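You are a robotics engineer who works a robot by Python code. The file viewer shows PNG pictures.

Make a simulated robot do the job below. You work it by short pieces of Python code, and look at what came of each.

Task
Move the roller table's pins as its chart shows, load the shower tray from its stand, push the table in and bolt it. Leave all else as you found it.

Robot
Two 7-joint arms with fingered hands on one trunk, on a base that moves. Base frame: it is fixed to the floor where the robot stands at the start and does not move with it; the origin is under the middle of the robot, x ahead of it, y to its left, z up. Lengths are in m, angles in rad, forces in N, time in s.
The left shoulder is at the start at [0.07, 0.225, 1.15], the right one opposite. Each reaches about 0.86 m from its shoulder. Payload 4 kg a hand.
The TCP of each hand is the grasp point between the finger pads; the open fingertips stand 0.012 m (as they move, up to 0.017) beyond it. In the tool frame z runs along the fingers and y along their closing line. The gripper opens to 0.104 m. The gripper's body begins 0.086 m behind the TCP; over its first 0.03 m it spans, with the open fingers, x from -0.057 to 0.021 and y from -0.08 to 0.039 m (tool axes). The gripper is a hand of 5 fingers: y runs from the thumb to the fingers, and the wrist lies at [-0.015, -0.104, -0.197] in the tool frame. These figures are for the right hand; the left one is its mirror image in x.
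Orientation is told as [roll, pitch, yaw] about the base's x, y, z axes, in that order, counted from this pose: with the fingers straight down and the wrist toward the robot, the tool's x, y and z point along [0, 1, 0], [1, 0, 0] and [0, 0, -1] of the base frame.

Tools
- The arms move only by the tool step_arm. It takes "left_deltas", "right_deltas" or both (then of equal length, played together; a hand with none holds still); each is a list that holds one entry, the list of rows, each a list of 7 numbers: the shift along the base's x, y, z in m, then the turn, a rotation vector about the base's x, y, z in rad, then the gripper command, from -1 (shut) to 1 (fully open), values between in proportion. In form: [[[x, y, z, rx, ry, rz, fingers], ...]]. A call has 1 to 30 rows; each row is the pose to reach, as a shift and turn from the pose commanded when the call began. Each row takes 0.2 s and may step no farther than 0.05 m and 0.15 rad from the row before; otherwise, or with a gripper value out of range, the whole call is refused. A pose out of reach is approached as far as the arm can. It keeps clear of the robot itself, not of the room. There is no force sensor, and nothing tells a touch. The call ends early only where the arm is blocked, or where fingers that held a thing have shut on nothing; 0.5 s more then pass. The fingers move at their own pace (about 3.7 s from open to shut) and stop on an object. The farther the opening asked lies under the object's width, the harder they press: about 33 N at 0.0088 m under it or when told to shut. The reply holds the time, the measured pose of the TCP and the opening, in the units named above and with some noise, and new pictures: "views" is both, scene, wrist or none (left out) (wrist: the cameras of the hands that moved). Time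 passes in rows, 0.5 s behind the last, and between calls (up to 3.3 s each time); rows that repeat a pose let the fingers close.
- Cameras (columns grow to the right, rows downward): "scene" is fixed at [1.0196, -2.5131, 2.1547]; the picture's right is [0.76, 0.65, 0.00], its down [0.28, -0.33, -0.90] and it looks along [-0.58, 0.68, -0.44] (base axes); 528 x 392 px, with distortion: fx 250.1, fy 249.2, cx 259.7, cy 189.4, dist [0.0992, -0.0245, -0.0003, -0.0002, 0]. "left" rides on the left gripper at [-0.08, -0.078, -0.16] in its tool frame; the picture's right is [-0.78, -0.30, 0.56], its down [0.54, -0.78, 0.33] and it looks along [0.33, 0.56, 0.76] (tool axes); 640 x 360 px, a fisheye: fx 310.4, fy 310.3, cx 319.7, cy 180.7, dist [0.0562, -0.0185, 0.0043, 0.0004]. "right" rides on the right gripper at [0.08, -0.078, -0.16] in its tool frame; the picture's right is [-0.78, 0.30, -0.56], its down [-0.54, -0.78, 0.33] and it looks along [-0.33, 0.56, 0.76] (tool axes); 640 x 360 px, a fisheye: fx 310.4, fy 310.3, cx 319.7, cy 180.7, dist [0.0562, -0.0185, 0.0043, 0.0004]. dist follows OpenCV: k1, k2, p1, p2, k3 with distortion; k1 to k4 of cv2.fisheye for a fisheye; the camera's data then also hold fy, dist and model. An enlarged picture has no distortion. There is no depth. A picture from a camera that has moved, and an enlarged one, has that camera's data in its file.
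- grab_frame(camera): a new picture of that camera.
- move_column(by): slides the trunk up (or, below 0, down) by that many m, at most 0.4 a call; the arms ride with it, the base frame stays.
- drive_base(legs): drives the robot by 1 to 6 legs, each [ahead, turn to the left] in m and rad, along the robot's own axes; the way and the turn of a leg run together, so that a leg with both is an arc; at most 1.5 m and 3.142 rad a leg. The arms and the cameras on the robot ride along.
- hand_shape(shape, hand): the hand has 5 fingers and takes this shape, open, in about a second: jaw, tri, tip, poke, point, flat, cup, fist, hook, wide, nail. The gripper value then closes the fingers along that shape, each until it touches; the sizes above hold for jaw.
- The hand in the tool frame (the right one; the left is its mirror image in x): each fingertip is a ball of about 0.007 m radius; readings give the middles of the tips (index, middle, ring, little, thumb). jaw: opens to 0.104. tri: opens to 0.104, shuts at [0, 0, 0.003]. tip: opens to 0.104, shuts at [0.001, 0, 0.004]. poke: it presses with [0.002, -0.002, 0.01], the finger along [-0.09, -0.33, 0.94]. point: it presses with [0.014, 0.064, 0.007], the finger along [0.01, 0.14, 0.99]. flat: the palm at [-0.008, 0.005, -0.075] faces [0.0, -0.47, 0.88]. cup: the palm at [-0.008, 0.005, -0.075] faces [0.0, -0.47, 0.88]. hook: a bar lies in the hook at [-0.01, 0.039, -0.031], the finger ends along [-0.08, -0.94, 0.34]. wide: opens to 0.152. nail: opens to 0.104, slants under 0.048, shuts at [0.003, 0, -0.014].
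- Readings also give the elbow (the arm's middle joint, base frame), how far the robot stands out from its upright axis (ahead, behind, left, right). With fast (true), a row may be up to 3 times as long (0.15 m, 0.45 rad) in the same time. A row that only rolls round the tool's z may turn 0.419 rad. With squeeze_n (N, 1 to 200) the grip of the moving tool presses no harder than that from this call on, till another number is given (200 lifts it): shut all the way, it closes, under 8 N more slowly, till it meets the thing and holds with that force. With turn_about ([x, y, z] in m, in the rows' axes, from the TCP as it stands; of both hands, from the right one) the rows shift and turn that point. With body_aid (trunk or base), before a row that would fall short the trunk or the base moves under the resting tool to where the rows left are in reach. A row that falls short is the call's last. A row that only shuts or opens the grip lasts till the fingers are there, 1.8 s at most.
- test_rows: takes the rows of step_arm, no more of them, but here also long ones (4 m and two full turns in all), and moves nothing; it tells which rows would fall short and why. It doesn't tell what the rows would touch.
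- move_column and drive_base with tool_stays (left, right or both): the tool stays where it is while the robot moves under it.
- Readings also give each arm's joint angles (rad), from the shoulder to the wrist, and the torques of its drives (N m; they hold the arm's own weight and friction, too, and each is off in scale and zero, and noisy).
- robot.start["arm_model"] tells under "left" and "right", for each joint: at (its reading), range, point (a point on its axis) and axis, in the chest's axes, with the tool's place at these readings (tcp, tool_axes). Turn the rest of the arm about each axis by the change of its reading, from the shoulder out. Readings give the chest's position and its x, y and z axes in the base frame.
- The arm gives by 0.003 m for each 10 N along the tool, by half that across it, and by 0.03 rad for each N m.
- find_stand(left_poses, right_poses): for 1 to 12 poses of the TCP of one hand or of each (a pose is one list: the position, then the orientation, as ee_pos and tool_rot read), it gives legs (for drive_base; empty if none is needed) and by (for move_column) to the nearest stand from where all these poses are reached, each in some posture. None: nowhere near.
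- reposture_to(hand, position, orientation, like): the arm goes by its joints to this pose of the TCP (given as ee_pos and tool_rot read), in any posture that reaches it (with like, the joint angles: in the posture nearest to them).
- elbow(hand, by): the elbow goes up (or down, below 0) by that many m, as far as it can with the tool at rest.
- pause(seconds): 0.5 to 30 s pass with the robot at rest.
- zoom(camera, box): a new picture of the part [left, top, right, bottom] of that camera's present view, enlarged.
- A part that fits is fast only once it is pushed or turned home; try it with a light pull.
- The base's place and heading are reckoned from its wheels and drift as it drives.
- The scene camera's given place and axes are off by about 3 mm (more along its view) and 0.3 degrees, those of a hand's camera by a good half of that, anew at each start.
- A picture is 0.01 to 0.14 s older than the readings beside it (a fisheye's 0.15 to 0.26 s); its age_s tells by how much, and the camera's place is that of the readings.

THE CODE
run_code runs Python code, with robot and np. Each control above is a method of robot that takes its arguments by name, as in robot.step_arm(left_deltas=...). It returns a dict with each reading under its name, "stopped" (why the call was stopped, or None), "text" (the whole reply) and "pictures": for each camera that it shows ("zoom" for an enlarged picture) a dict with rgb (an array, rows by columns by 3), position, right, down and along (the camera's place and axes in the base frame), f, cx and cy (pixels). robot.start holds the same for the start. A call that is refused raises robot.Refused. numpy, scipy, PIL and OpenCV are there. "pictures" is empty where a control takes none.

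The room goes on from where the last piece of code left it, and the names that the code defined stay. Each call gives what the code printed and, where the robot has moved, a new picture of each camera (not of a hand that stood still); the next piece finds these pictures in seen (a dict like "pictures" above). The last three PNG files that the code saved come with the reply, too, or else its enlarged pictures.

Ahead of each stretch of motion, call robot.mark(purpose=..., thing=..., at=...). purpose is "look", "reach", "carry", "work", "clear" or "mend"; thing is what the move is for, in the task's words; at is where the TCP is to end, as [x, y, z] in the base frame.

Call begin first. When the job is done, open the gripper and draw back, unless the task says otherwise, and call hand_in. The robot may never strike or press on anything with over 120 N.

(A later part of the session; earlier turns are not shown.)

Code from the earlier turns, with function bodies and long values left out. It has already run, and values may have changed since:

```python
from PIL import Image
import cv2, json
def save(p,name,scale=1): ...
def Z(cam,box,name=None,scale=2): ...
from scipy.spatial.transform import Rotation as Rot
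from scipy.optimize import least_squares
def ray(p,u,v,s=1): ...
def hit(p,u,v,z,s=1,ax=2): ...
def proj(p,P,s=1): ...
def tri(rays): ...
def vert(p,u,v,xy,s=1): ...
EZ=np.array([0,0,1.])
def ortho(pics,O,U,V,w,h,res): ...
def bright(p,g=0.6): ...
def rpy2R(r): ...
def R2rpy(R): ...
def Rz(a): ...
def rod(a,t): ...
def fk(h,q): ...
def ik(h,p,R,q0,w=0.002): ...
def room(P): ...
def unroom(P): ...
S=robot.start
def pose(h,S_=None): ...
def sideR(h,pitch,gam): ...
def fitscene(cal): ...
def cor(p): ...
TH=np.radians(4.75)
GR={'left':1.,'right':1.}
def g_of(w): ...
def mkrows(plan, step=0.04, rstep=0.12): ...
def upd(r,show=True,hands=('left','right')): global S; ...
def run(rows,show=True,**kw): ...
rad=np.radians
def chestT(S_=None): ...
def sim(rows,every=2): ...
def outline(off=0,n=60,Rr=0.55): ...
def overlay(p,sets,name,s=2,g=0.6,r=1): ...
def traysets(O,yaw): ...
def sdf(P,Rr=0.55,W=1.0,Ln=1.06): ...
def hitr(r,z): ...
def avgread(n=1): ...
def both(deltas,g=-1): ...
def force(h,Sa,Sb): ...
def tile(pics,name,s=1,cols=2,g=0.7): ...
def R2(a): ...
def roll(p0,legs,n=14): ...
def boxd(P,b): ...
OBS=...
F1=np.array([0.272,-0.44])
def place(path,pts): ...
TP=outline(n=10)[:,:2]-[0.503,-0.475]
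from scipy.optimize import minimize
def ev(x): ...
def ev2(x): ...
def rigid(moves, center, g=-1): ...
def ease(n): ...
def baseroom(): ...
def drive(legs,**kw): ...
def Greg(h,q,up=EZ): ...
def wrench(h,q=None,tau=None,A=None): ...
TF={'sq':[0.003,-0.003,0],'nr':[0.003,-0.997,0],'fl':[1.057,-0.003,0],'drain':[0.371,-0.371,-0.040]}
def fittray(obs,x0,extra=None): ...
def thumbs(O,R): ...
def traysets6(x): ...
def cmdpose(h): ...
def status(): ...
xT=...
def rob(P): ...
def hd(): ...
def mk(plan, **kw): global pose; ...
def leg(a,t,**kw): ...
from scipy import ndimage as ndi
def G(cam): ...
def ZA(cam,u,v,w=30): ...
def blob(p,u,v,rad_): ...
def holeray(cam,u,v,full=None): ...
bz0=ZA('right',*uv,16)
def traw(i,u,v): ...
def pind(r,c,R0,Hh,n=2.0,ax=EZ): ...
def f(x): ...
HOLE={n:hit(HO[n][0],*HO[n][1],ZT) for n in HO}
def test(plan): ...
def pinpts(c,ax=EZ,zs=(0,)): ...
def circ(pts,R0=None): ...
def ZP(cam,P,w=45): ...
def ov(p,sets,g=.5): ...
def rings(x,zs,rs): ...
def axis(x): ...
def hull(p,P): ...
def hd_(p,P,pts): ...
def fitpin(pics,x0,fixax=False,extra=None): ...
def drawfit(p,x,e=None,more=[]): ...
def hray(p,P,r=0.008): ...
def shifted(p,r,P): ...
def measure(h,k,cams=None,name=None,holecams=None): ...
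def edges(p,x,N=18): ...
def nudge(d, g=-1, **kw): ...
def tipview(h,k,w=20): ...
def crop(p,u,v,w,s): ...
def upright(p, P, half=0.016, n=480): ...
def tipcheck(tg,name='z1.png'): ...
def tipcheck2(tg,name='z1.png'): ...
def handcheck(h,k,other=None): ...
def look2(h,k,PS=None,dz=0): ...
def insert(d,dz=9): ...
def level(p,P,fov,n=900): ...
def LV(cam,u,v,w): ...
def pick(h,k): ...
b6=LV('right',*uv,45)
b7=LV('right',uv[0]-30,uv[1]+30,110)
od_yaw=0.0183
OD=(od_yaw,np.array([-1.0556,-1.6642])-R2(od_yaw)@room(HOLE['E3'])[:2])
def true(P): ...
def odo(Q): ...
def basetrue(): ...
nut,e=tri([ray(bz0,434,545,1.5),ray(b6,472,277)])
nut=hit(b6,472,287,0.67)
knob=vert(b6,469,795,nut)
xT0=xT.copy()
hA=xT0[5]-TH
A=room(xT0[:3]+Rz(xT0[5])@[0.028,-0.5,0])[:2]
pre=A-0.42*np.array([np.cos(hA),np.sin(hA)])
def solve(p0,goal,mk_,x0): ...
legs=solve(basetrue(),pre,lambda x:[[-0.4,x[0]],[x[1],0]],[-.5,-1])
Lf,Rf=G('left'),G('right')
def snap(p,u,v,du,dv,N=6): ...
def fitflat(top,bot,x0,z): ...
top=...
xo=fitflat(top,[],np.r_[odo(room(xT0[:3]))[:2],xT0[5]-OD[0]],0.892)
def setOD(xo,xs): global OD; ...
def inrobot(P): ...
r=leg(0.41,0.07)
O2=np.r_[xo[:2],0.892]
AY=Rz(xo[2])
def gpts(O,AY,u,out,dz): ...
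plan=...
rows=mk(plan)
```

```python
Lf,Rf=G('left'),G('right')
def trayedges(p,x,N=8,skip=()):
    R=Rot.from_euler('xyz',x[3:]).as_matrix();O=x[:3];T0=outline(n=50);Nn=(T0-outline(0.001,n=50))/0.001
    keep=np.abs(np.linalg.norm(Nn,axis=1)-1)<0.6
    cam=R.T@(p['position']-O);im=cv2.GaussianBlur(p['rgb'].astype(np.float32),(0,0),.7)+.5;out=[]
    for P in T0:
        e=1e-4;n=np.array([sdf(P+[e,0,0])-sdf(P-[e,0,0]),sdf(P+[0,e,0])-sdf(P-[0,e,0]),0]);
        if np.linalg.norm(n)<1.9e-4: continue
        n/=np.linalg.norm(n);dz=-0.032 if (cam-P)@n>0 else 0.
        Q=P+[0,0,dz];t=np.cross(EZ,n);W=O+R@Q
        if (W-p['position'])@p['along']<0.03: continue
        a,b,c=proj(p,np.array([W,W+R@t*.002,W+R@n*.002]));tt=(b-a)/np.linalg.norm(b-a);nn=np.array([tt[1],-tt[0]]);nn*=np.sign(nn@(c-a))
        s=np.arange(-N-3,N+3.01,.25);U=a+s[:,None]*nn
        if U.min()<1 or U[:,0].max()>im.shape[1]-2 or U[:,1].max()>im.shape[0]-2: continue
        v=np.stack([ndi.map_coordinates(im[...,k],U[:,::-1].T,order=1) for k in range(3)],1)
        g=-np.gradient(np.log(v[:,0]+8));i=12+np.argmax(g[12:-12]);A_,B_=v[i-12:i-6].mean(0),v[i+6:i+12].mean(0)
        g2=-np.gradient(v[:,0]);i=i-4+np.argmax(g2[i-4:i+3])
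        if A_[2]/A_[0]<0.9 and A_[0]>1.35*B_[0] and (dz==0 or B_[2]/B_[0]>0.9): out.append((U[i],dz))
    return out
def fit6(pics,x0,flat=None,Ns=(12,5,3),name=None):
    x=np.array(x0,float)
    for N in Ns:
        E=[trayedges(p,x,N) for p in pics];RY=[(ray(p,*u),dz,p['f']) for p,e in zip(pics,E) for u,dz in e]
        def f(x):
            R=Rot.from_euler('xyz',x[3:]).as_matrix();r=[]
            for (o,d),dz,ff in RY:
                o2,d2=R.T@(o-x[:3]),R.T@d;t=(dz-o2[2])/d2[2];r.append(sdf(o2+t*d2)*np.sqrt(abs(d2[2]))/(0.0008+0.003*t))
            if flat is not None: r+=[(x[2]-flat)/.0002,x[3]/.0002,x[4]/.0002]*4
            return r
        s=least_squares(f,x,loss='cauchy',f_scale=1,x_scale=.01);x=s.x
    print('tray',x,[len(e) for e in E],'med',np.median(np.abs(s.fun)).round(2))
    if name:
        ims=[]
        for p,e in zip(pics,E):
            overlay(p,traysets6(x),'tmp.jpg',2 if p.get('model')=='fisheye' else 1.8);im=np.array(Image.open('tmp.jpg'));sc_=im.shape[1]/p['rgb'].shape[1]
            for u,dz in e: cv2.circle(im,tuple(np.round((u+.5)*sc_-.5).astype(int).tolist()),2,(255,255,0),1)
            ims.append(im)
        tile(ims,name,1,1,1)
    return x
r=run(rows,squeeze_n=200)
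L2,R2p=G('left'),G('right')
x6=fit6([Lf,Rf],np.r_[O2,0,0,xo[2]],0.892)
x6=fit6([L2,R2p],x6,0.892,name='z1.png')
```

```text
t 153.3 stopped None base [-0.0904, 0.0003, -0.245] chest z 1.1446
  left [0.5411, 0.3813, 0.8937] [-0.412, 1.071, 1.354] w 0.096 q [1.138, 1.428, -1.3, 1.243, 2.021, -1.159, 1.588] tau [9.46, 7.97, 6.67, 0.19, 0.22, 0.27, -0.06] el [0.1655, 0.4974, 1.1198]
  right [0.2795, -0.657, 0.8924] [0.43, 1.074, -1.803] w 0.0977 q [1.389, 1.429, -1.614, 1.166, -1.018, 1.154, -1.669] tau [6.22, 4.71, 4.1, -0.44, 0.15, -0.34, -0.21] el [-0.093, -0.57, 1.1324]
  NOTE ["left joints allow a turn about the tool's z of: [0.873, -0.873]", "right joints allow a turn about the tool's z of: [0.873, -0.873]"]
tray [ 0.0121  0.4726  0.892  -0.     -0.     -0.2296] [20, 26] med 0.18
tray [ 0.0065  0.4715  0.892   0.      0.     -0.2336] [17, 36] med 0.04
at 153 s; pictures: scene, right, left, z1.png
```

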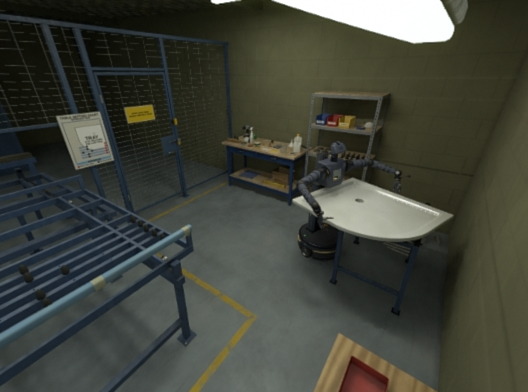

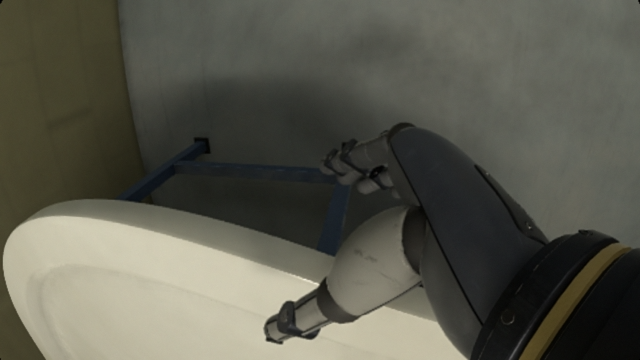

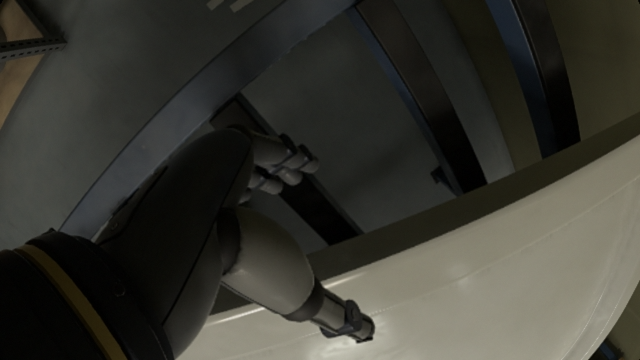

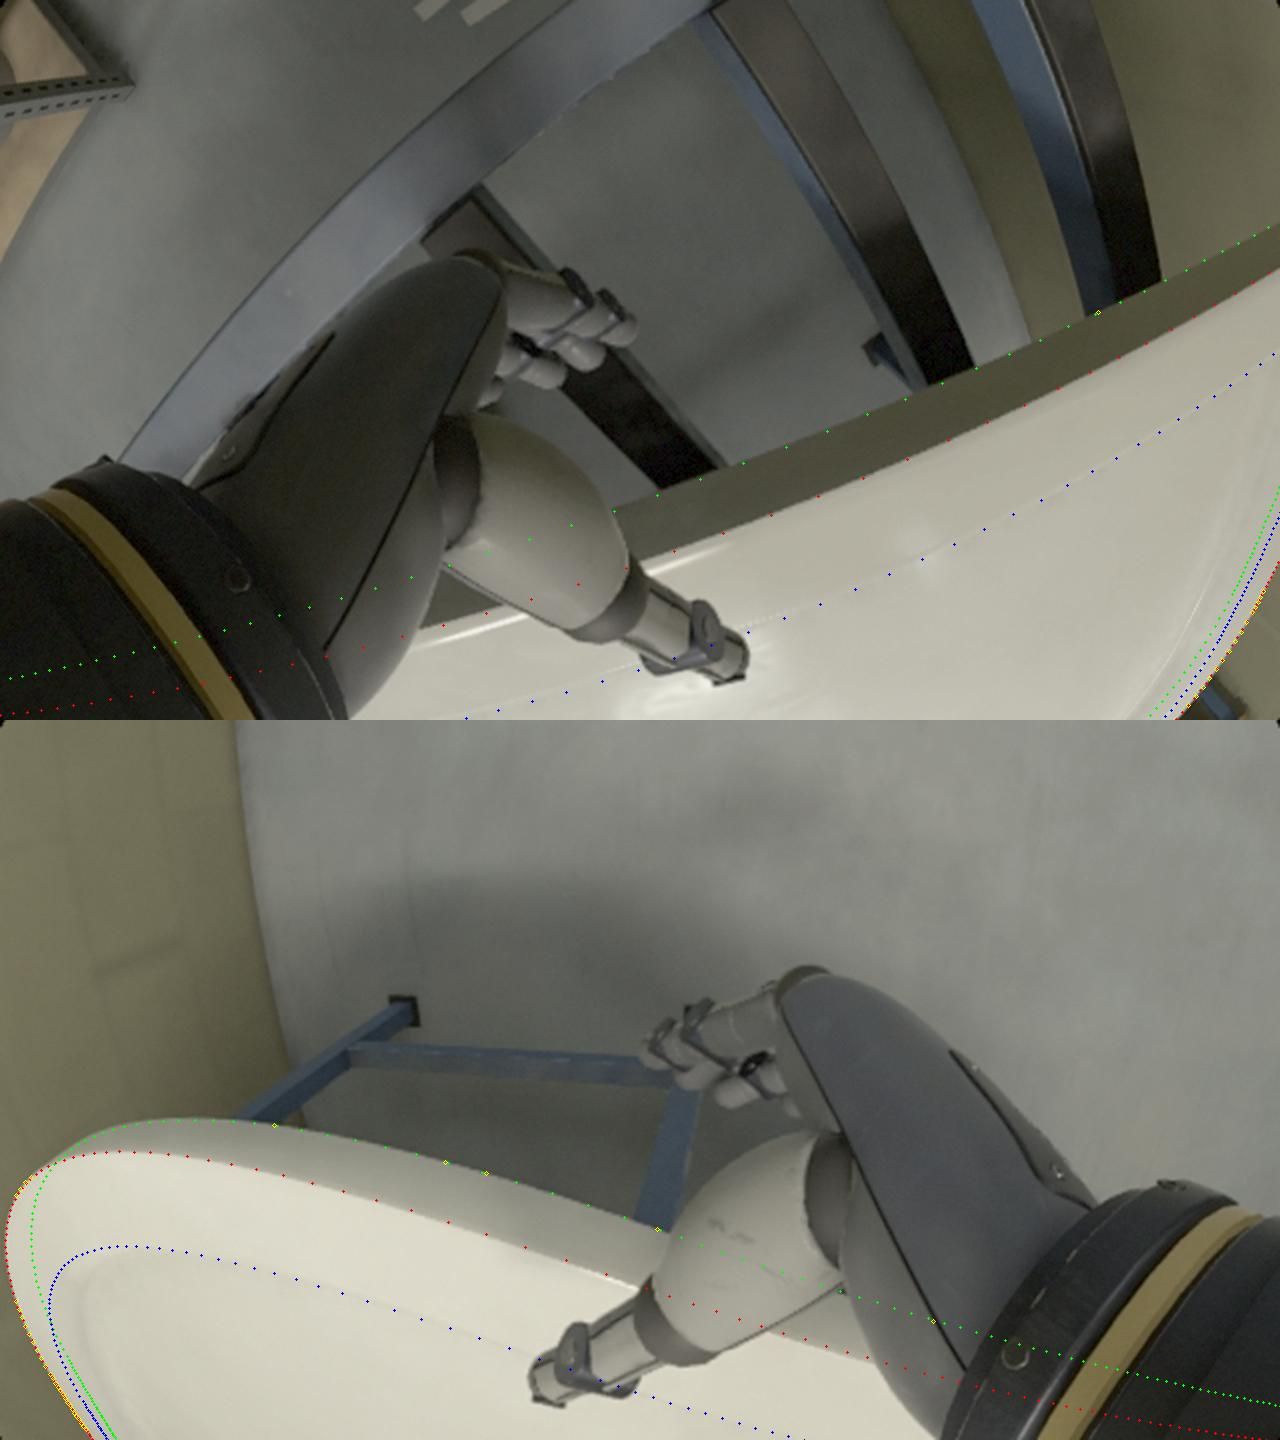

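```python
O2=np.array([0.008,0.4718,0.892]);Y2=-0.233;AY=Rz(Y2);setOD(np.r_[O2[:2],Y2],xT0)
gp=gpts(O2,AY,0.534,-0.024,-0.018)
plan={h:[(gp[h],AY@sideR(h,rad(18),rad(25)),g_of(0.07),4),(gp[h],AY@sideR(h,rad(18),rad(25)),-1,1)] for h in gp}
r=run(mk(plan));status()
ne=inrobot(O2+AY@[0,-.5,0]);print('near edge',ne,Y2-hd())
Sg=dict(S)
if r['stopped'] is None and max(S['left_gripper_width'],S['right_gripper_width'])<0.022:
    robot.mark(purpose='carry',thing='shower tray',at=odo([0.06,0.03,0.874]).tolist())
    sh=Rz(hd())@[-0.030-ne[0],-0.015-ne[1],0]
    mv=[(sh*j+0.08*k*EZ,[0,0,(hd()-Y2)*j]) for k,j in zip((.1,.25,.42,.6,.78,.92,1),(0,0,0,.15,.5,.85,1))]
    r=run(rigid(mv,O2+AY@[0,-.5,0]));status()
    x6=fit6([G('left'),G('right')],np.r_[O2+sh+[0.008,0,0.045],0,0,hd()],Ns=(16,8,3),name='z1.png')
    print('near edge',inrobot(x6[:3]+Rot.from_euler('xyz',x6[3:]).apply([0,-.5,0])))
```

```text
OD (np.float64(-0.02727140015791471), array([ 0.013 , -0.0219])) base [-0.0768 -0.0117 -0.3552]
t 160.0 stopped None base [-0.0904, 0.0003, -0.245] chest z 1.1447
  left [0.5209, 0.3232, 0.8737] [-0.464, 1.277, 1.298] w 0.0135 q [1.018, 1.429, -1.309, 1.337, 2.253, -1.044, 1.553] tau [10.71, 10.85, 8.19, -1.42, -0.3, 1.1, 0.29] el [0.1643, 0.4979, 1.1165]
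  right [0.3015, -0.5983, 0.8759] [0.468, 1.271, -1.76] w 0.0132 q [1.278, 1.396, -1.606, 1.22, -0.799, 1.084, -1.693] tau [7.25, 7.67, 4.66, -3.33, -0.47, -2.96, -0.11] el [-0.084, -0.569, 1.1214]
  NOTE ["left joints allow a turn about the tool's z of: [0.698, -1.047]", "right joints allow a turn about the tool's z of: [0.873, -0.698]"]
 lean [-0.0009  0.0011] chest off [-0.0013 -0.0037  1.1447]
  left cmd [0.516  0.4631 0.8734] meas [0.5147 0.4615 0.8737] rot cmd [-0.033  0.002  0.008] meas [-0.02  -0.008 -0.001] F [3.2 1.3 5.3 0.9 0.1 0.4]
    tips y [0.0097, -0.0007, 0.0037, 0.0126, -0.0266] thumb x -0.002
  right cmd [ 0.5273 -0.488   0.8745] meas [ 0.5254 -0.4857  0.8759] rot cmd [ 0.009 -0.002  0.014] meas [ 0.015 -0.009  0.026] F [ 1.7 -5.9 -8.1  0.1 -2.3 -0.7]
    tips y [0.0133, 0.0013, 0.0064, 0.0131, -0.0253] thumb x 0.0025
near edge [-0.0129 -0.0187  0.892 ] 0.011999999999999983
t 161.9 stopped None base [-0.0904, 0.0003, -0.245] chest z 1.1446
  left [0.5167, 0.3207, 0.9284] [-0.46, 1.298, 1.299] w 0.0136 q [1.079, 1.517, -1.248, 1.438, 2.241, -1.131, 1.642] tau [28.33, 19.53, 27.78, -1.06, 6.34, 2.71, 0.12] el [0.1382, 0.5081, 1.1315]
  right [0.2848, -0.5952, 0.93] [0.426, 1.292, -1.806] w 0.0147 q [1.361, 1.52, -1.543, 1.361, -0.862, 1.182, -1.569] tau [20.51, 13.12, 17.79, -2.61, 5.23, -2.74, -0.01] el [-0.1214, -0.5683, 1.1352]
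  NOTE ["left joints allow a turn about the tool's z of: [0.873, -1.047]", "right joints allow a turn about the tool's z of: [1.047, -1.047]"]
 lean [0.0106 0.0003] chest off [ 0.0088 -0.0051  1.1446]
  left cmd [0.5045 0.4605 0.9535] meas [0.5113 0.4581 0.9284] rot cmd [0.037 0.006 0.01 ] meas [-0.041 -0.006 -0.004] F [-4.1  5.9 53.6  0.4 -0.3  0.8]
    tips y [0.0188, 0.0081, 0.008, 0.0228, -0.0186] thumb x 0.0003
  right cmd [ 0.5036 -0.4904  0.9542] meas [ 0.5084 -0.4867  0.93  ] rot cmd [-0.014  0.003 -0.009] meas [0.035 0.003 0.02 ] F [-8.6 -4.  30.9  0.5 -2.4 -1.4]
    tips y [0.0214, 0.0074, 0.0091, 0.0272, -0.0164] thumb x 0.0055
tray [ 0.0177  0.4812  0.9324  0.0028 -0.0134 -0.2589] [39, 81] med 0.27
near edge [-0.0187 -0.0072  0.9311]
at 162 s; pictures: scene, right, left, z1.png
```

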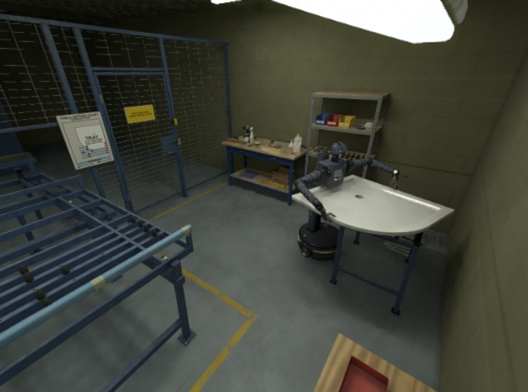

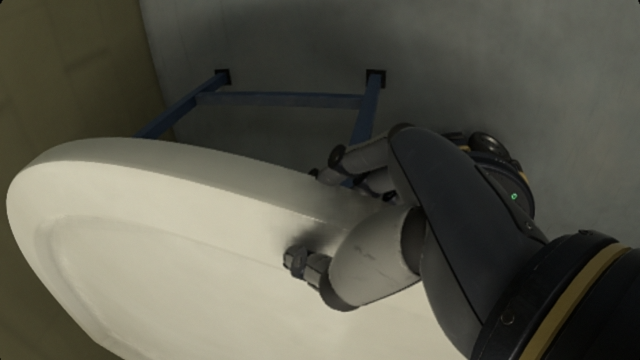

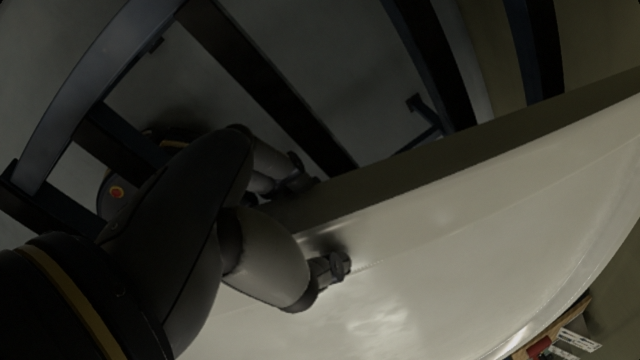

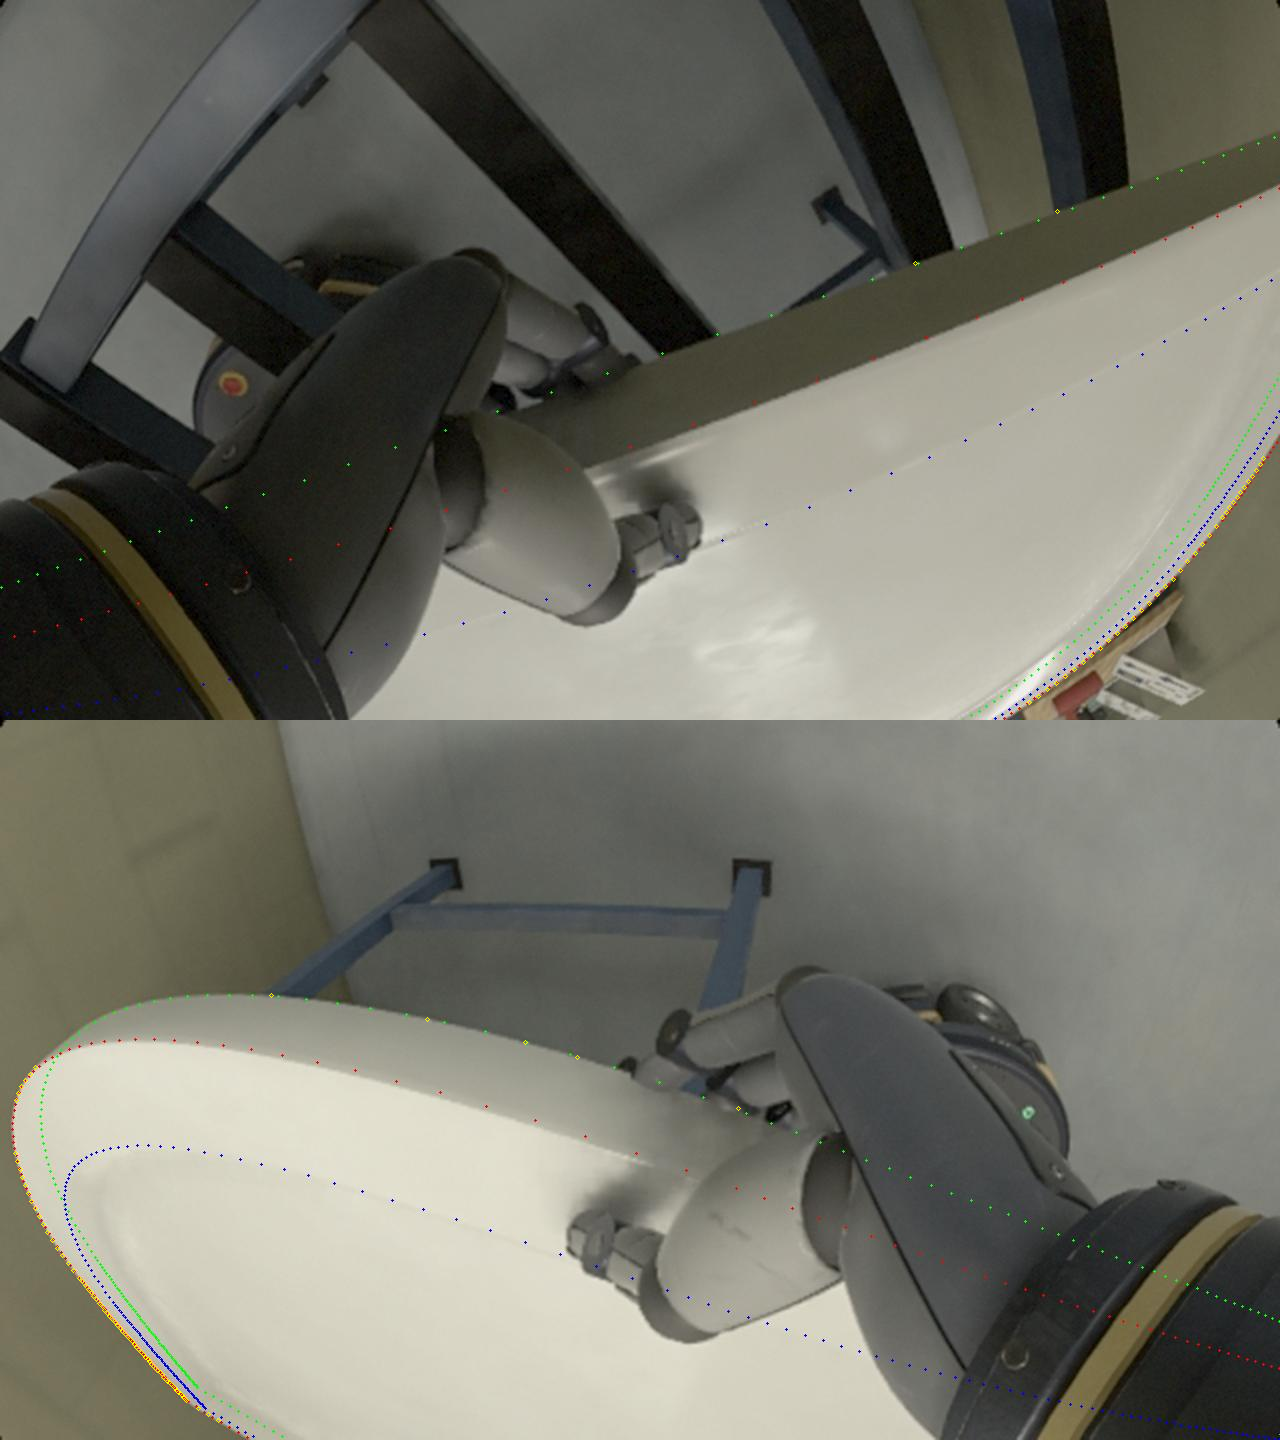

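```python
carry=np.array([0.485,0.015]);PT=np.r_[TP+carry,[[0.41,0.66],[0.41,-0.69],[0.1,0.61],[0.1,-0.62],[-.27,0]]]
goal=np.array([0.0,-0.652,rad(50)])
def L3(x): return [[0,x[0]],[-x[1],x[2]],[0,x[3]],[x[4],x[5]]]
def cons(x):
    path=roll(basetrue(),L3(x));W=place(path,PT)
    return np.r_[[boxd(W,b).min()-0.11 for b in OBS.values()],np.linalg.norm(path[:,:2]-F1,axis=1).min()-0.34]
res=[]
for x0 in ([0.5,1,1.2,-1.2,.6,.6],[0,1.3,1.7,-1.8,1,1.2],[0,.7,0.3,-1.7,1.1,2.5],[1,.9,.9,-1.2,.5,.5],[0,.5,-1,-0.3,.9,2.4],[0,.9,.8,-1.8,1.1,2]):
    o=minimize(lambda x:x[1]/.25+x[4]/.25+2*np.sqrt(x[0]**2+1e-4)+2*np.sqrt(x[3]**2+1e-4),x0,bounds=[(-2,2),(0.2,1.45),(-3,3),(-3,3),(0.2,1.45),(-3,3)],constraints=[{'type':'ineq','fun':cons},{'type':'ineq','fun':lambda x:[x[1]*2.2-abs(x[2]),x[4]*2.2-abs(x[5])]},{'type':'eq','fun':lambda x:roll(basetrue(),L3(x),1)[-1]-goal}],method='SLSQP',options={'maxiter':200})
    print(o.success,round(o.fun,2),o.x,cons(o.x).round(2),roll(basetrue(),L3(o.x),1)[2]);res.append(o)
```

```text
False 8.23 [ 1.4137  0.8661  0.8161 -0.1833  0.392  -0.8623] [ 0.04 -0.3   0.57  0.4   0.17 -0.02] [-0.1644 -0.8494  1.8747]
False 12.6 [ 1.0328  0.8046 -1.04   -1.3599  1.1491  2.5281] [ 0.04 -0.02  0.3   0.    0.34 -0.  ] [-0.8361 -0.1324 -0.3624]
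False 7.58 [ 1.416   0.559   0.4894 -0.8373  0.2096  0.0406] [ 0.04 -0.29  0.53  0.63  0.18  0.  ] [-0.2219 -0.5458  1.5502]
False 11.68 [ 0.9511  1.2848  1.2341 -0.8293  0.7457 -0.1474] [ 0.04 -0.14  0.32 -0.    0.17 -0.  ] [-0.4988 -1.1402  1.83  ]
False 5.82 [ 0.5927  0.2    -0.44   -0.6972  0.6098  1.6718] [-0.04  0.06  0.56  0.56  0.58 -0.  ] [-0.2752 -0.0152 -0.2025]
False 9.96 [ 0.9842  0.8598  0.5439 -1.0918  0.5913  0.6164] [ 0.04 -0.1   0.37  0.13  0.24 -0.  ] [-0.6041 -0.6775  1.173 ]
at 162 s; pictures: none, as the robot has not moved
```

```python
def arc_to(b,goal):
    dv=goal[:2]-b[:2];ch=np.arctan2(dv[1],dv[0]);t=2*(goal[2]-ch);return goal[2]-t,np.linalg.norm(dv)/np.sinc(t/2/np.pi),t
g1_=np.array([-0.03,-0.68,rad(5)])
for back in (0.3,0.45,0.6):
    b=roll(basetrue(),[[-back,0]],1)[-1];h0,Ln,t=arc_to(b,g1_)
    legs=[[-back,0],[0,h0-b[2]],[Ln,t],[0.04,rad(45)]];path=roll(basetrue(),legs);W=place(path,PT)
    print(np.round(legs,2).tolist(),[round(boxd(W,b_).min(),2) for b_ in OBS.values()],np.linalg.norm(path[:,:2]-F1,axis=1).min().round(3))
def hold():
    status()
    global x6,TR
    b=S['robot x, y, heading']
    x6=fit6([G('left'),G('right')],np.r_[rob(TR[:3]),TR[3:5],TR[5]+hd()],Ns=(16,8,3),name='z1.png');TR=np.r_[inrobot(x6[:3]),x6[3:5],x6[5]-hd()];print('tray in robot frame',TR)
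TR=np.r_[inrobot(x6[:3]),x6[3:5],x6[5]-hd()]
r=leg(-0.45,0);hold()
```

```text
[[-0.3, 0.0], [0.0, -2.07], [1.11, 2.51], [0.04, 0.79]] [np.float64(0.15), np.float64(0.26), np.float64(0.22), np.float64(0.16), np.float64(0.23)] 0.348
[[-0.45, 0.0], [0.0, -1.84], [1.19, 2.28], [0.04, 0.79]] [np.float64(0.15), np.float64(0.21), np.float64(0.22), np.float64(0.17), np.float64(0.26)] 0.348
[[-0.6, 0.0], [0.0, -1.66], [1.29, 2.1], [0.04, 0.79]] [np.float64(0.15), np.float64(0.16), np.float64(0.22), np.float64(0.17), np.float64(0.29)] 0.348
t 165.7 stopped stopped in leg 1: the robot was blocked; the commanded pose is now the measured one base [-0.4777, 0.0868, -0.228] chest z 1.145
  left [0.0305, 0.4598, 0.8837] [-0.972, 1.344, 0.919] w 0.0151 q [1.04, 1.745, -1.59, 1.614, 2.644, -0.819, 1.243] tau [11.8, 12.15, 12.84, -0.47, 2.62, 2.74, -0.51] el [-0.314, 0.6205, 1.1645]
  right [-0.2158, -0.4635, 0.9035] [1.612, 1.364, -0.718] w 0.0227 q [1.257, 1.819, -1.812, 1.611, -0.354, 0.929, -2.073] tau [18.37, 2.74, 18.93, -1.63, 7.73, -6.22, -0.92] el [-0.5914, -0.4479, 1.1587]
 room pose [-0.4689  0.1261 -0.3109]
  NOTE ['stopped in leg 1: the robot was blocked; the commanded pose is now the measured one']
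  took (-0.45, 0, 3.8) expected pose [-0.5161  0.1527 -0.3279]
 lean [-0.0136 -0.0008] chest off [-0.015  -0.0003  1.145 ]
  left cmd [0.447  0.4716 0.8796] meas [0.4107 0.4782 0.8837] rot cmd [-0.107 -0.108  0.08 ] meas [-0.112 -0.121  0.094] F [ 1.9 -2.9 15.8  0.4 -2.2  1.6]
    tips y [0.0215, 0.0092, 0.0049, 0.0233, -0.0127] thumb x -0.0051
  right cmd [ 0.4422 -0.4805  0.8972] meas [ 0.3795 -0.4769  0.9035] rot cmd [ 0.168 -0.117 -0.117] meas [ 0.224 -0.2   -0.064] F [24.8 -5.5 17.7 -0.9 -3.9 -1.9]
    tips y [0.0312, 0.0138, 0.0112, 0.0244, -0.0034] thumb x 0.0032
tray [-0.452   0.5791  0.8771 -0.0099 -0.0254 -0.1895] [54, 109] med 0.5
tray in robot frame [-0.0862  0.4854  0.8771 -0.0099 -0.0254  0.0385]
at 166 s; pictures: scene, right, left, z1.png
```

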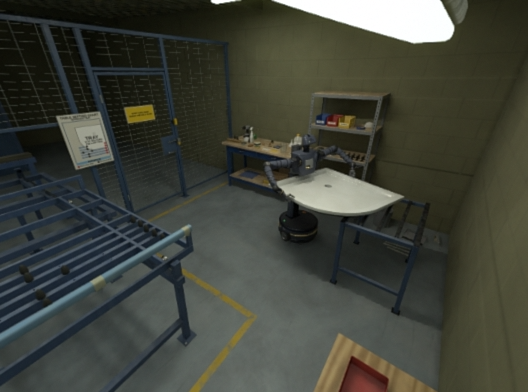

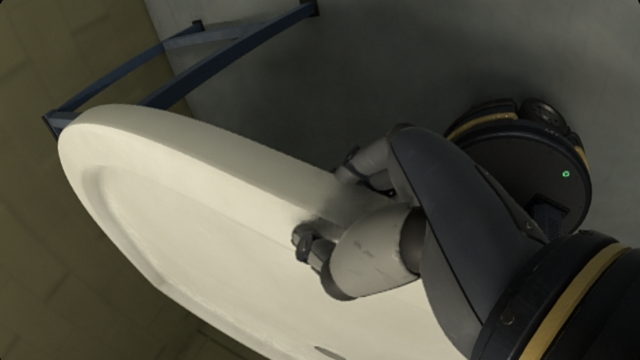

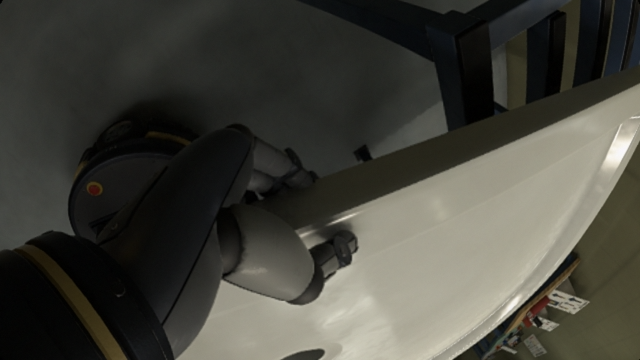

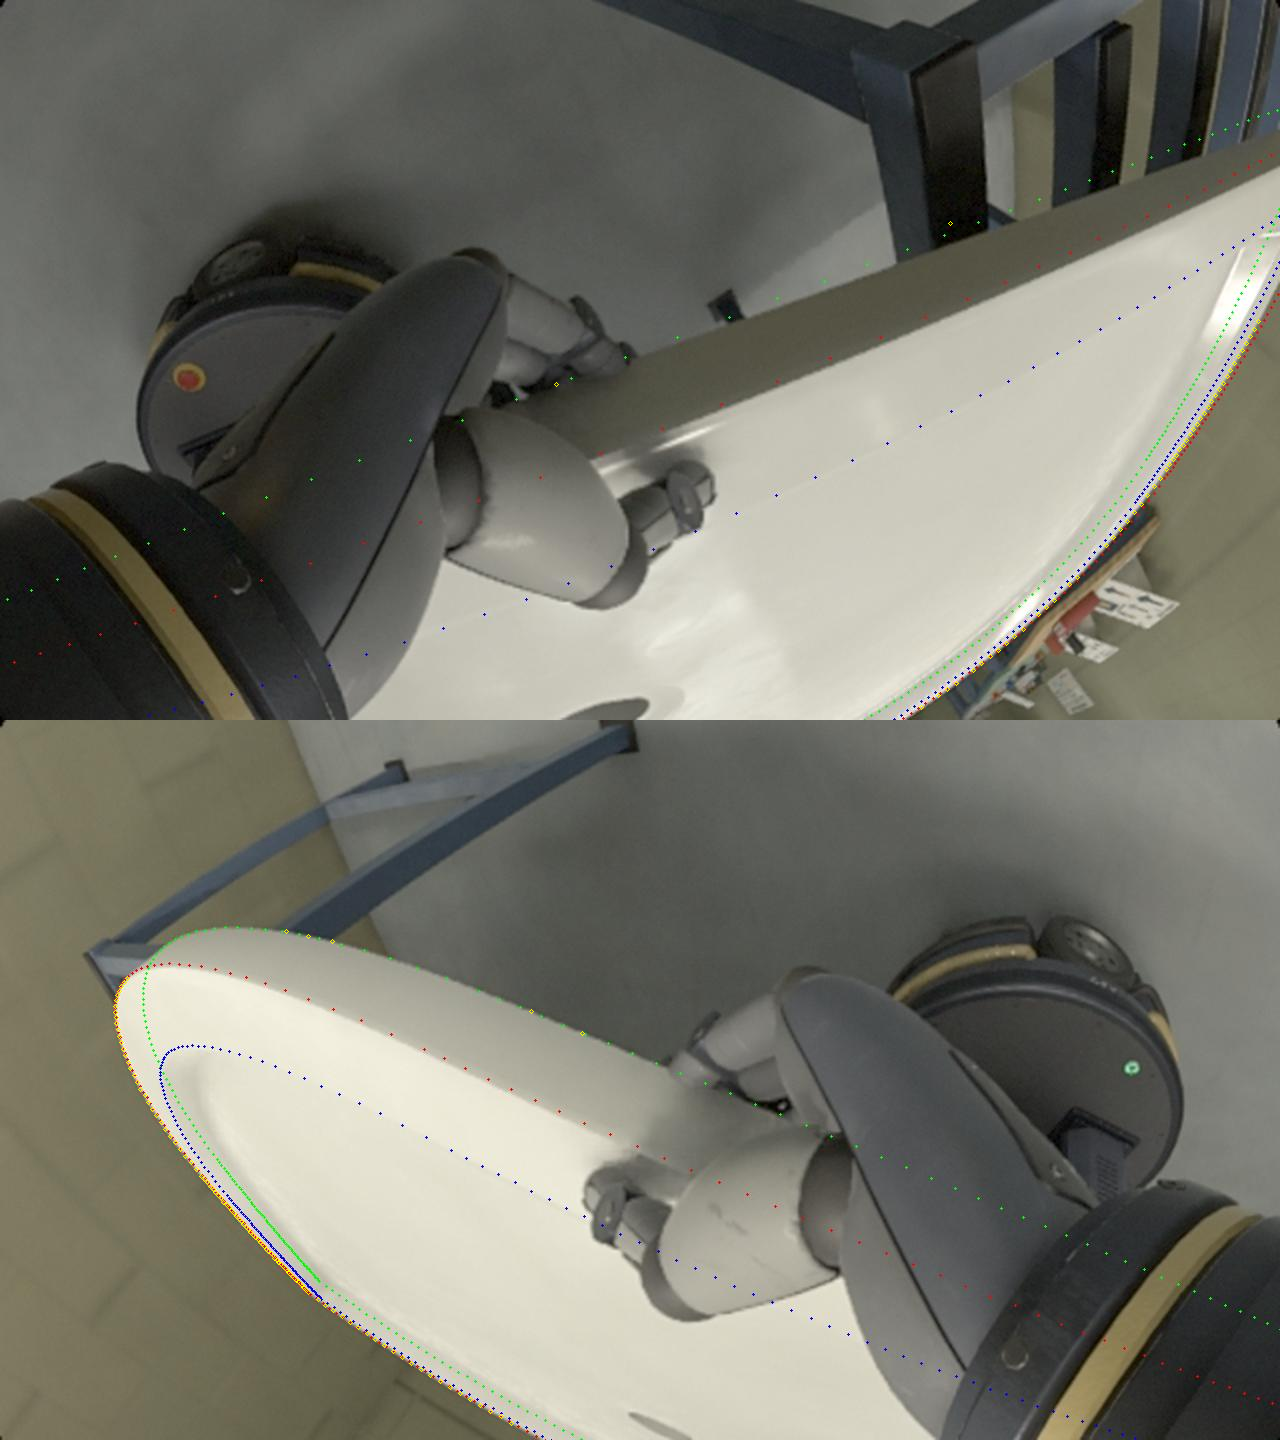

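```python
zB=Z('scene',[255,140,435,290]);save(bright(zB,.75),'z1.png',2.5)
zr=Z('right',[240,120,440,320]);save(bright(zr,.6),'z2.png',1.5)
print(S['left_fingertips'],S['right_fingertips'],basetrue())
```

```text
[[-0.0026, 0.0215, 0.0035], [0.009, 0.0092, 0.005], [0.0265, 0.0049, -0.0019], [0.0433, 0.0233, -0.0124], [-0.0051, -0.0127, 0.0005]] [[-0.0024, 0.0312, 0.0041], [-0.0135, 0.0138, 0.0054], [-0.0273, 0.0112, -0.001], [-0.0425, 0.0244, -0.0124], [0.0032, -0.0034, -0.0032]] [-0.4523  0.1169 -0.3382]
at 166 s; pictures: z1.png, z2.png
```

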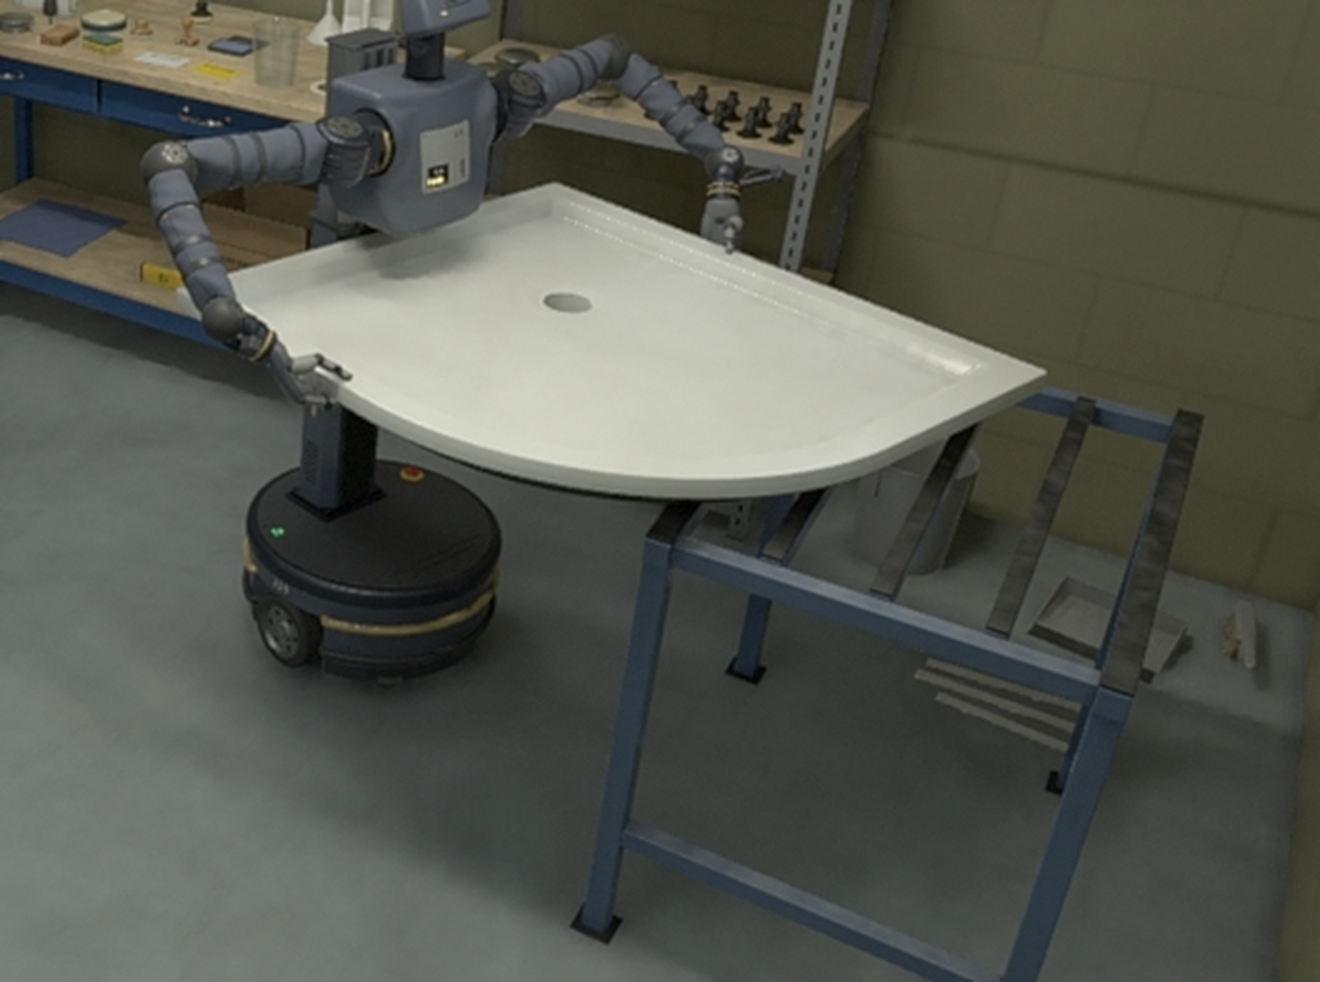

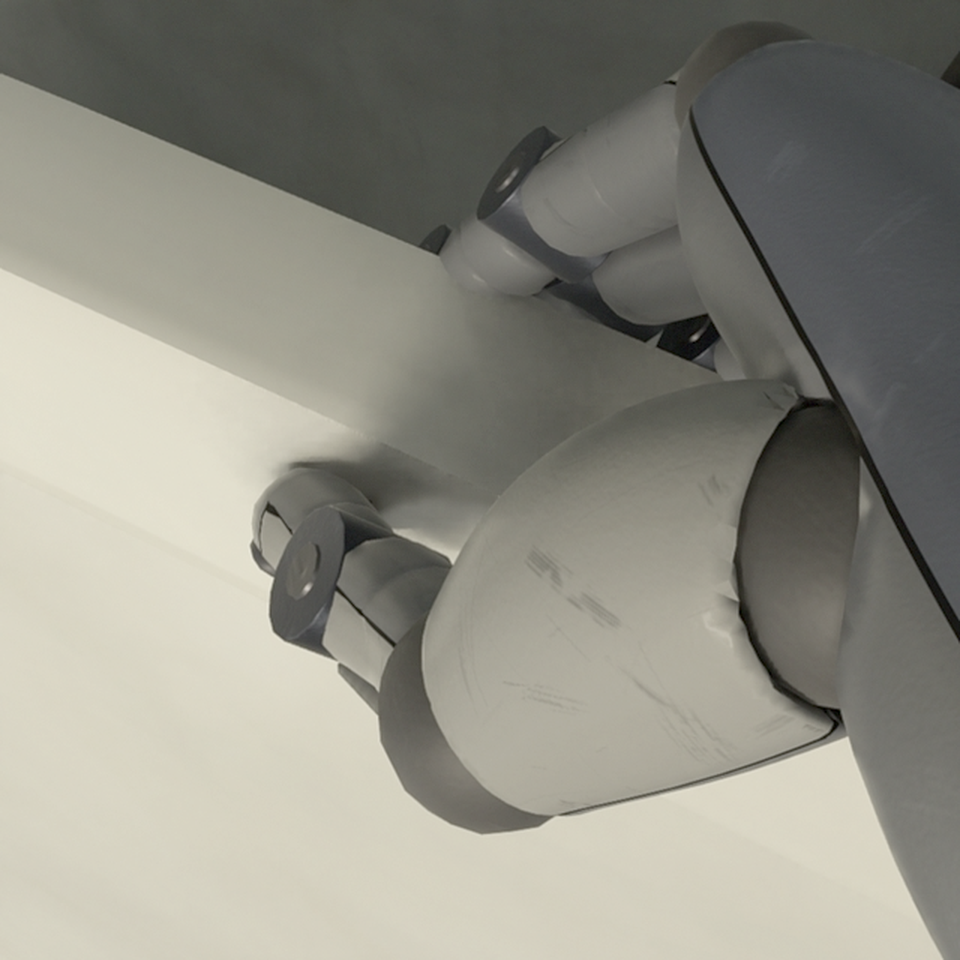

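```python
def so(p):
    q=cor(p);Rm=Rz(-OD[0]);q['position']=odo(room(q['position']))
    for k in ('right','down','along'): q[k]=Rm@q[k]
    return q
zs=so(zB)
for h in ('left','right'):
    p,Rh=pose(h);print(h,proj(zs,p+Rh@S[h+'_fingertips'][4],2.5))
xT,e=fittray([('nr',ray(zs,176,290,2.5)),('fl',ray(zs,1047,372,2.5)),('sq',ray(zs,553,181,2.5)),('drain',ray(zs,567,302,2.5))],x6,thumbs);print(xT,e)
def report(xT):
    RT=Rot.from_euler('xyz',xT[3:]).as_matrix()
    for h in ('left','right'):
        p,Rh=pose(h);print(h,'tcp in tray',(RT.T@(p-xT[:3])).round(3),'tips',((p+np.array(S[h+'_fingertips'])@Rh.T-xT[:3])@RT).round(3).tolist())
    c,A=chestT();print('near edge in chest frame',(A.T@(xT[:3]+RT@[0,-.5,0]-c)).round(3),'com true',true(xT[:3]+RT@[.503,-.475,0]).round(3))
    B=np.array([true(q) for q in (outline(0.11,n=40)-0.11*EZ)@RT.T+xT[:3]])
    for X in (0.27,0.42): m=np.abs(B[:,0]-X)<0.012;print('base edge over beam',X,B[m].round(3).tolist())
report(xT)
```

```text
left [[735.8323 250.9828]]
right [[347.5208 375.4128]]
[-0.4149  0.5788  0.8886 -0.0112 -0.0002 -0.2299] 0.0022267257758283865
left tcp in tray [ 0.461 -0.014 -0.005] tips [[0.467, -0.011, -0.026], [0.457, -0.021, -0.017], [0.438, -0.025, -0.015], [0.42, -0.021, -0.034], [0.464, -0.015, 0.008]]
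right tcp in tray [ 0.431 -0.97   0.004] tips [[0.437, -0.968, -0.027], [0.425, -0.959, -0.012], [0.41, -0.958, -0.013], [0.394, -0.961, -0.029], [0.432, -0.974, 0.008]]
near edge in chest frame [-0.039 -0.006 -0.25 ] com true [-0.02  -0.017  0.894]
base edge over beam 0.27 [[0.259, 0.271, 0.78], [0.279, 0.263, 0.78], [0.28, -0.331, 0.786], [0.267, -0.342, 0.787]]
base edge over beam 0.42 [[0.421, 0.213, 0.78], [0.43, -0.086, 0.783], [0.427, -0.094, 0.783], [0.424, -0.102, 0.783], [0.421, -0.11, 0.784], [0.418, -0.119, 0.784], [0.415, -0.127, 0.784], [0.412, -0.135, 0.784], [0.409, -0.143, 0.784], [0.409, -0.143, 0.784]]
at 166 s; pictures: none, as the robot has not moved
```

```python
def goto(tgt,n,yaw=None,roll_={'left':0,'right':0},ks=None,pitchy=0):
    rows={}
    for h in tgt:
        p,R,_=cmdpose(h);Rt=Rz(hd() if yaw is None else yaw)@Rot.from_rotvec([roll_[h],pitchy,0]).as_matrix()@sideR(h,rad(18),rad(25))
        rv=Rot.from_matrix(Rt@R.T).as_rotvec();d=rob(tgt[h])-p
        rows[h+'_deltas']=[[[*map(float,d*k),*map(float,rv*k),-1] for k in (ease(n) if ks is None else ks)]]
    return run(rows)
robot.mark(purpose='mend',thing='shower tray',at=rob([0.86,0.47,0.875]).tolist())
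r=goto({'left':[0.44,0.470,0.897],'right':[0.412,-0.480,0.899]},5,ks=(.45,.7,.88,1,1.001));status()
```

```text
t 166.9 stopped None base [-0.4761, 0.0875, -0.233] chest z 1.1427
  left [0.0623, 0.4433, 0.8821] [-0.465, 1.275, 1.343] w 0.0153 q [1.021, 1.702, -1.436, 1.616, 2.365, -0.922, 1.492] tau [15.7, 16.76, 18.64, 0.29, 3.24, -0.01, -0.27] el [-0.2988, 0.6165, 1.1604]
  right [-0.1786, -0.4739, 0.8883] [0.64, 1.327, -1.609] w 0.0216 q [1.189, 1.747, -1.625, 1.59, -0.668, 0.974, -1.803] tau [11.26, 15.69, 12.6, -0.08, 3.34, 0.78, -0.51] el [-0.5735, -0.4588, 1.1604]
  NOTE ["left joints allow a turn about the tool's z of: [1.396, -1.571]", "right joints allow a turn about the tool's z of: [1.396, -1.396]"]
 lean [ 0.0069 -0.0002] chest off [0.0072 0.0012 1.1427]
  left cmd [0.4372 0.4712 0.8966] meas [0.4417 0.4705 0.8821] rot cmd [0.057 0.032 0.037] meas [-0.018 -0.009  0.033] F [-6.7  2.6 38.4  1.   0.2  0.2]
    tips y [0.0202, 0.01, 0.0073, 0.0249, -0.0165] thumb x -0.0078
  right cmd [ 0.4125 -0.4792  0.8992] meas [ 0.4191 -0.4775  0.8883] rot cmd [ 0.028 -0.015  0.029] meas [ 0.075 -0.049 -0.001] F [-14.9   1.7  28.7  -0.3  -1.4  -1. ]
    tips y [0.0261, 0.0109, 0.0118, 0.0268, -0.0102] thumb x 0.0065
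at 167 s; pictures: scene, right, left
```

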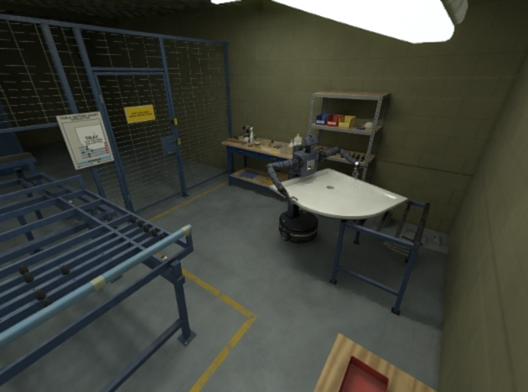

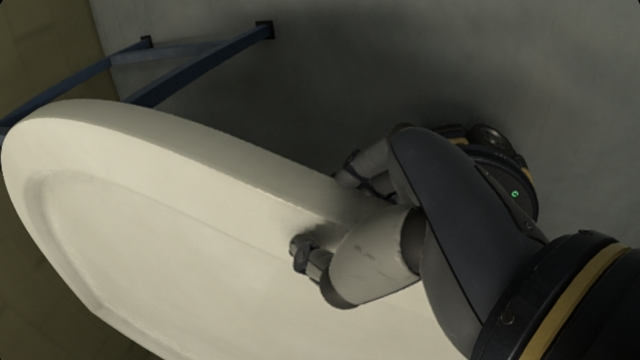

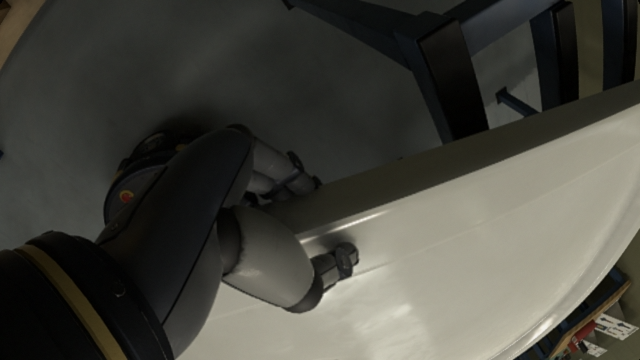

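```python
import inspect
status()
ps=Z('scene',[255,140,435,290],'z1.png',2)
save(G('left'),'z2.png',2);save(G('right'),'z3.png',2)
print(ps['rgb'].shape, TF, TR)
print(S['text'])
```

```text
lean [ 0.0069 -0.0002] chest off [0.0072 0.0012 1.1427]
  left cmd [0.4372 0.4712 0.8966] meas [0.4417 0.4705 0.8821] rot cmd [0.057 0.032 0.037] meas [-0.018 -0.009  0.033] F [-6.7  2.6 38.4  1.   0.2  0.2]
    tips y [0.0202, 0.01, 0.0073, 0.0249, -0.0165] thumb x -0.0078
  right cmd [ 0.4125 -0.4792  0.8992] meas [ 0.4191 -0.4775  0.8883] rot cmd [ 0.028 -0.015  0.029] meas [ 0.075 -0.049 -0.001] F [-14.9   1.7  28.7  -0.3  -1.4  -1. ]
    tips y [0.0261, 0.0109, 0.0118, 0.0268, -0.0102] thumb x 0.0065
(393, 528, 3) {'sq': [0.003, -0.003, 0], 'nr': [0.003, -0.997, 0], 'fl': [1.057, -0.003, 0], 'drain': [0.371, -0.371, -0.04]} [-0.0862  0.4854  0.8771 -0.0099 -0.0254  0.0385]
time: 166.9
left_ee_pos: [0.0623, 0.4433, 0.8821]
left_tool_rot: [-0.465, 1.275, 1.343]
left_gripper_width: 0.0153
left_shape: jaw
left_fingertips: [[-0.0038, 0.0202, 0.0043], [0.0097, 0.01, 0.0061], [0.0283, 0.0073, -0.0008], [0.0434, 0.0249, -0.0116], [-0.0078, -0.0165, 0.0]]
left_joint angles: [1.021, 1.702, -1.436, 1.616, 2.365, -0.922, 1.492]
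left_joint torques: [15.7, 16.76, 18.64, 0.29, 3.24, -0.01, -0.27]
left_elbow: [-0.2988, 0.6165, 1.1604]
right_ee_pos: [-0.1786, -0.4739, 0.8883]
right_tool_rot: [0.64, 1.327, -1.609]
right_gripper_width: 0.0216
right_shape: jaw
right_fingertips: [[0.0006, 0.0261, 0.0026], [-0.0129, 0.0109, 0.0037], [-0.0274, 0.0118, 0.0001], [-0.0431, 0.0268, -0.0127], [0.0065, -0.0102, -0.0003]]
right_joint angles: [1.189, 1.747, -1.625, 1.59, -0.668, 0.974, -1.803]
right_joint torques: [11.26, 15.69, 12.6, -0.08, 3.34, 0.78, -0.51]
right_elbow: [-0.5735, -0.4588, 1.1604]
left joints allow a turn about the tool's z of: [1.396, -1.571]
right joints allow a turn about the tool's z of: [1.396, -1.396]
trunk travel left (down, up): [-0.639, 0.301]
robot x, y, heading: [-0.4761, 0.0875, -0.233]
stands out: [0.46, 0.27, 0.664, 0.686]
chest position: [-0.4688, 0.087, 1.1427]
chest axes: [[0.9733, -0.2294, -0.0069], [0.2294, 0.9733, 0.0002], [0.0067, -0.0018, 1.0]]
at 167 s; pictures: scene, z1.png, z2.png, z3.png
```

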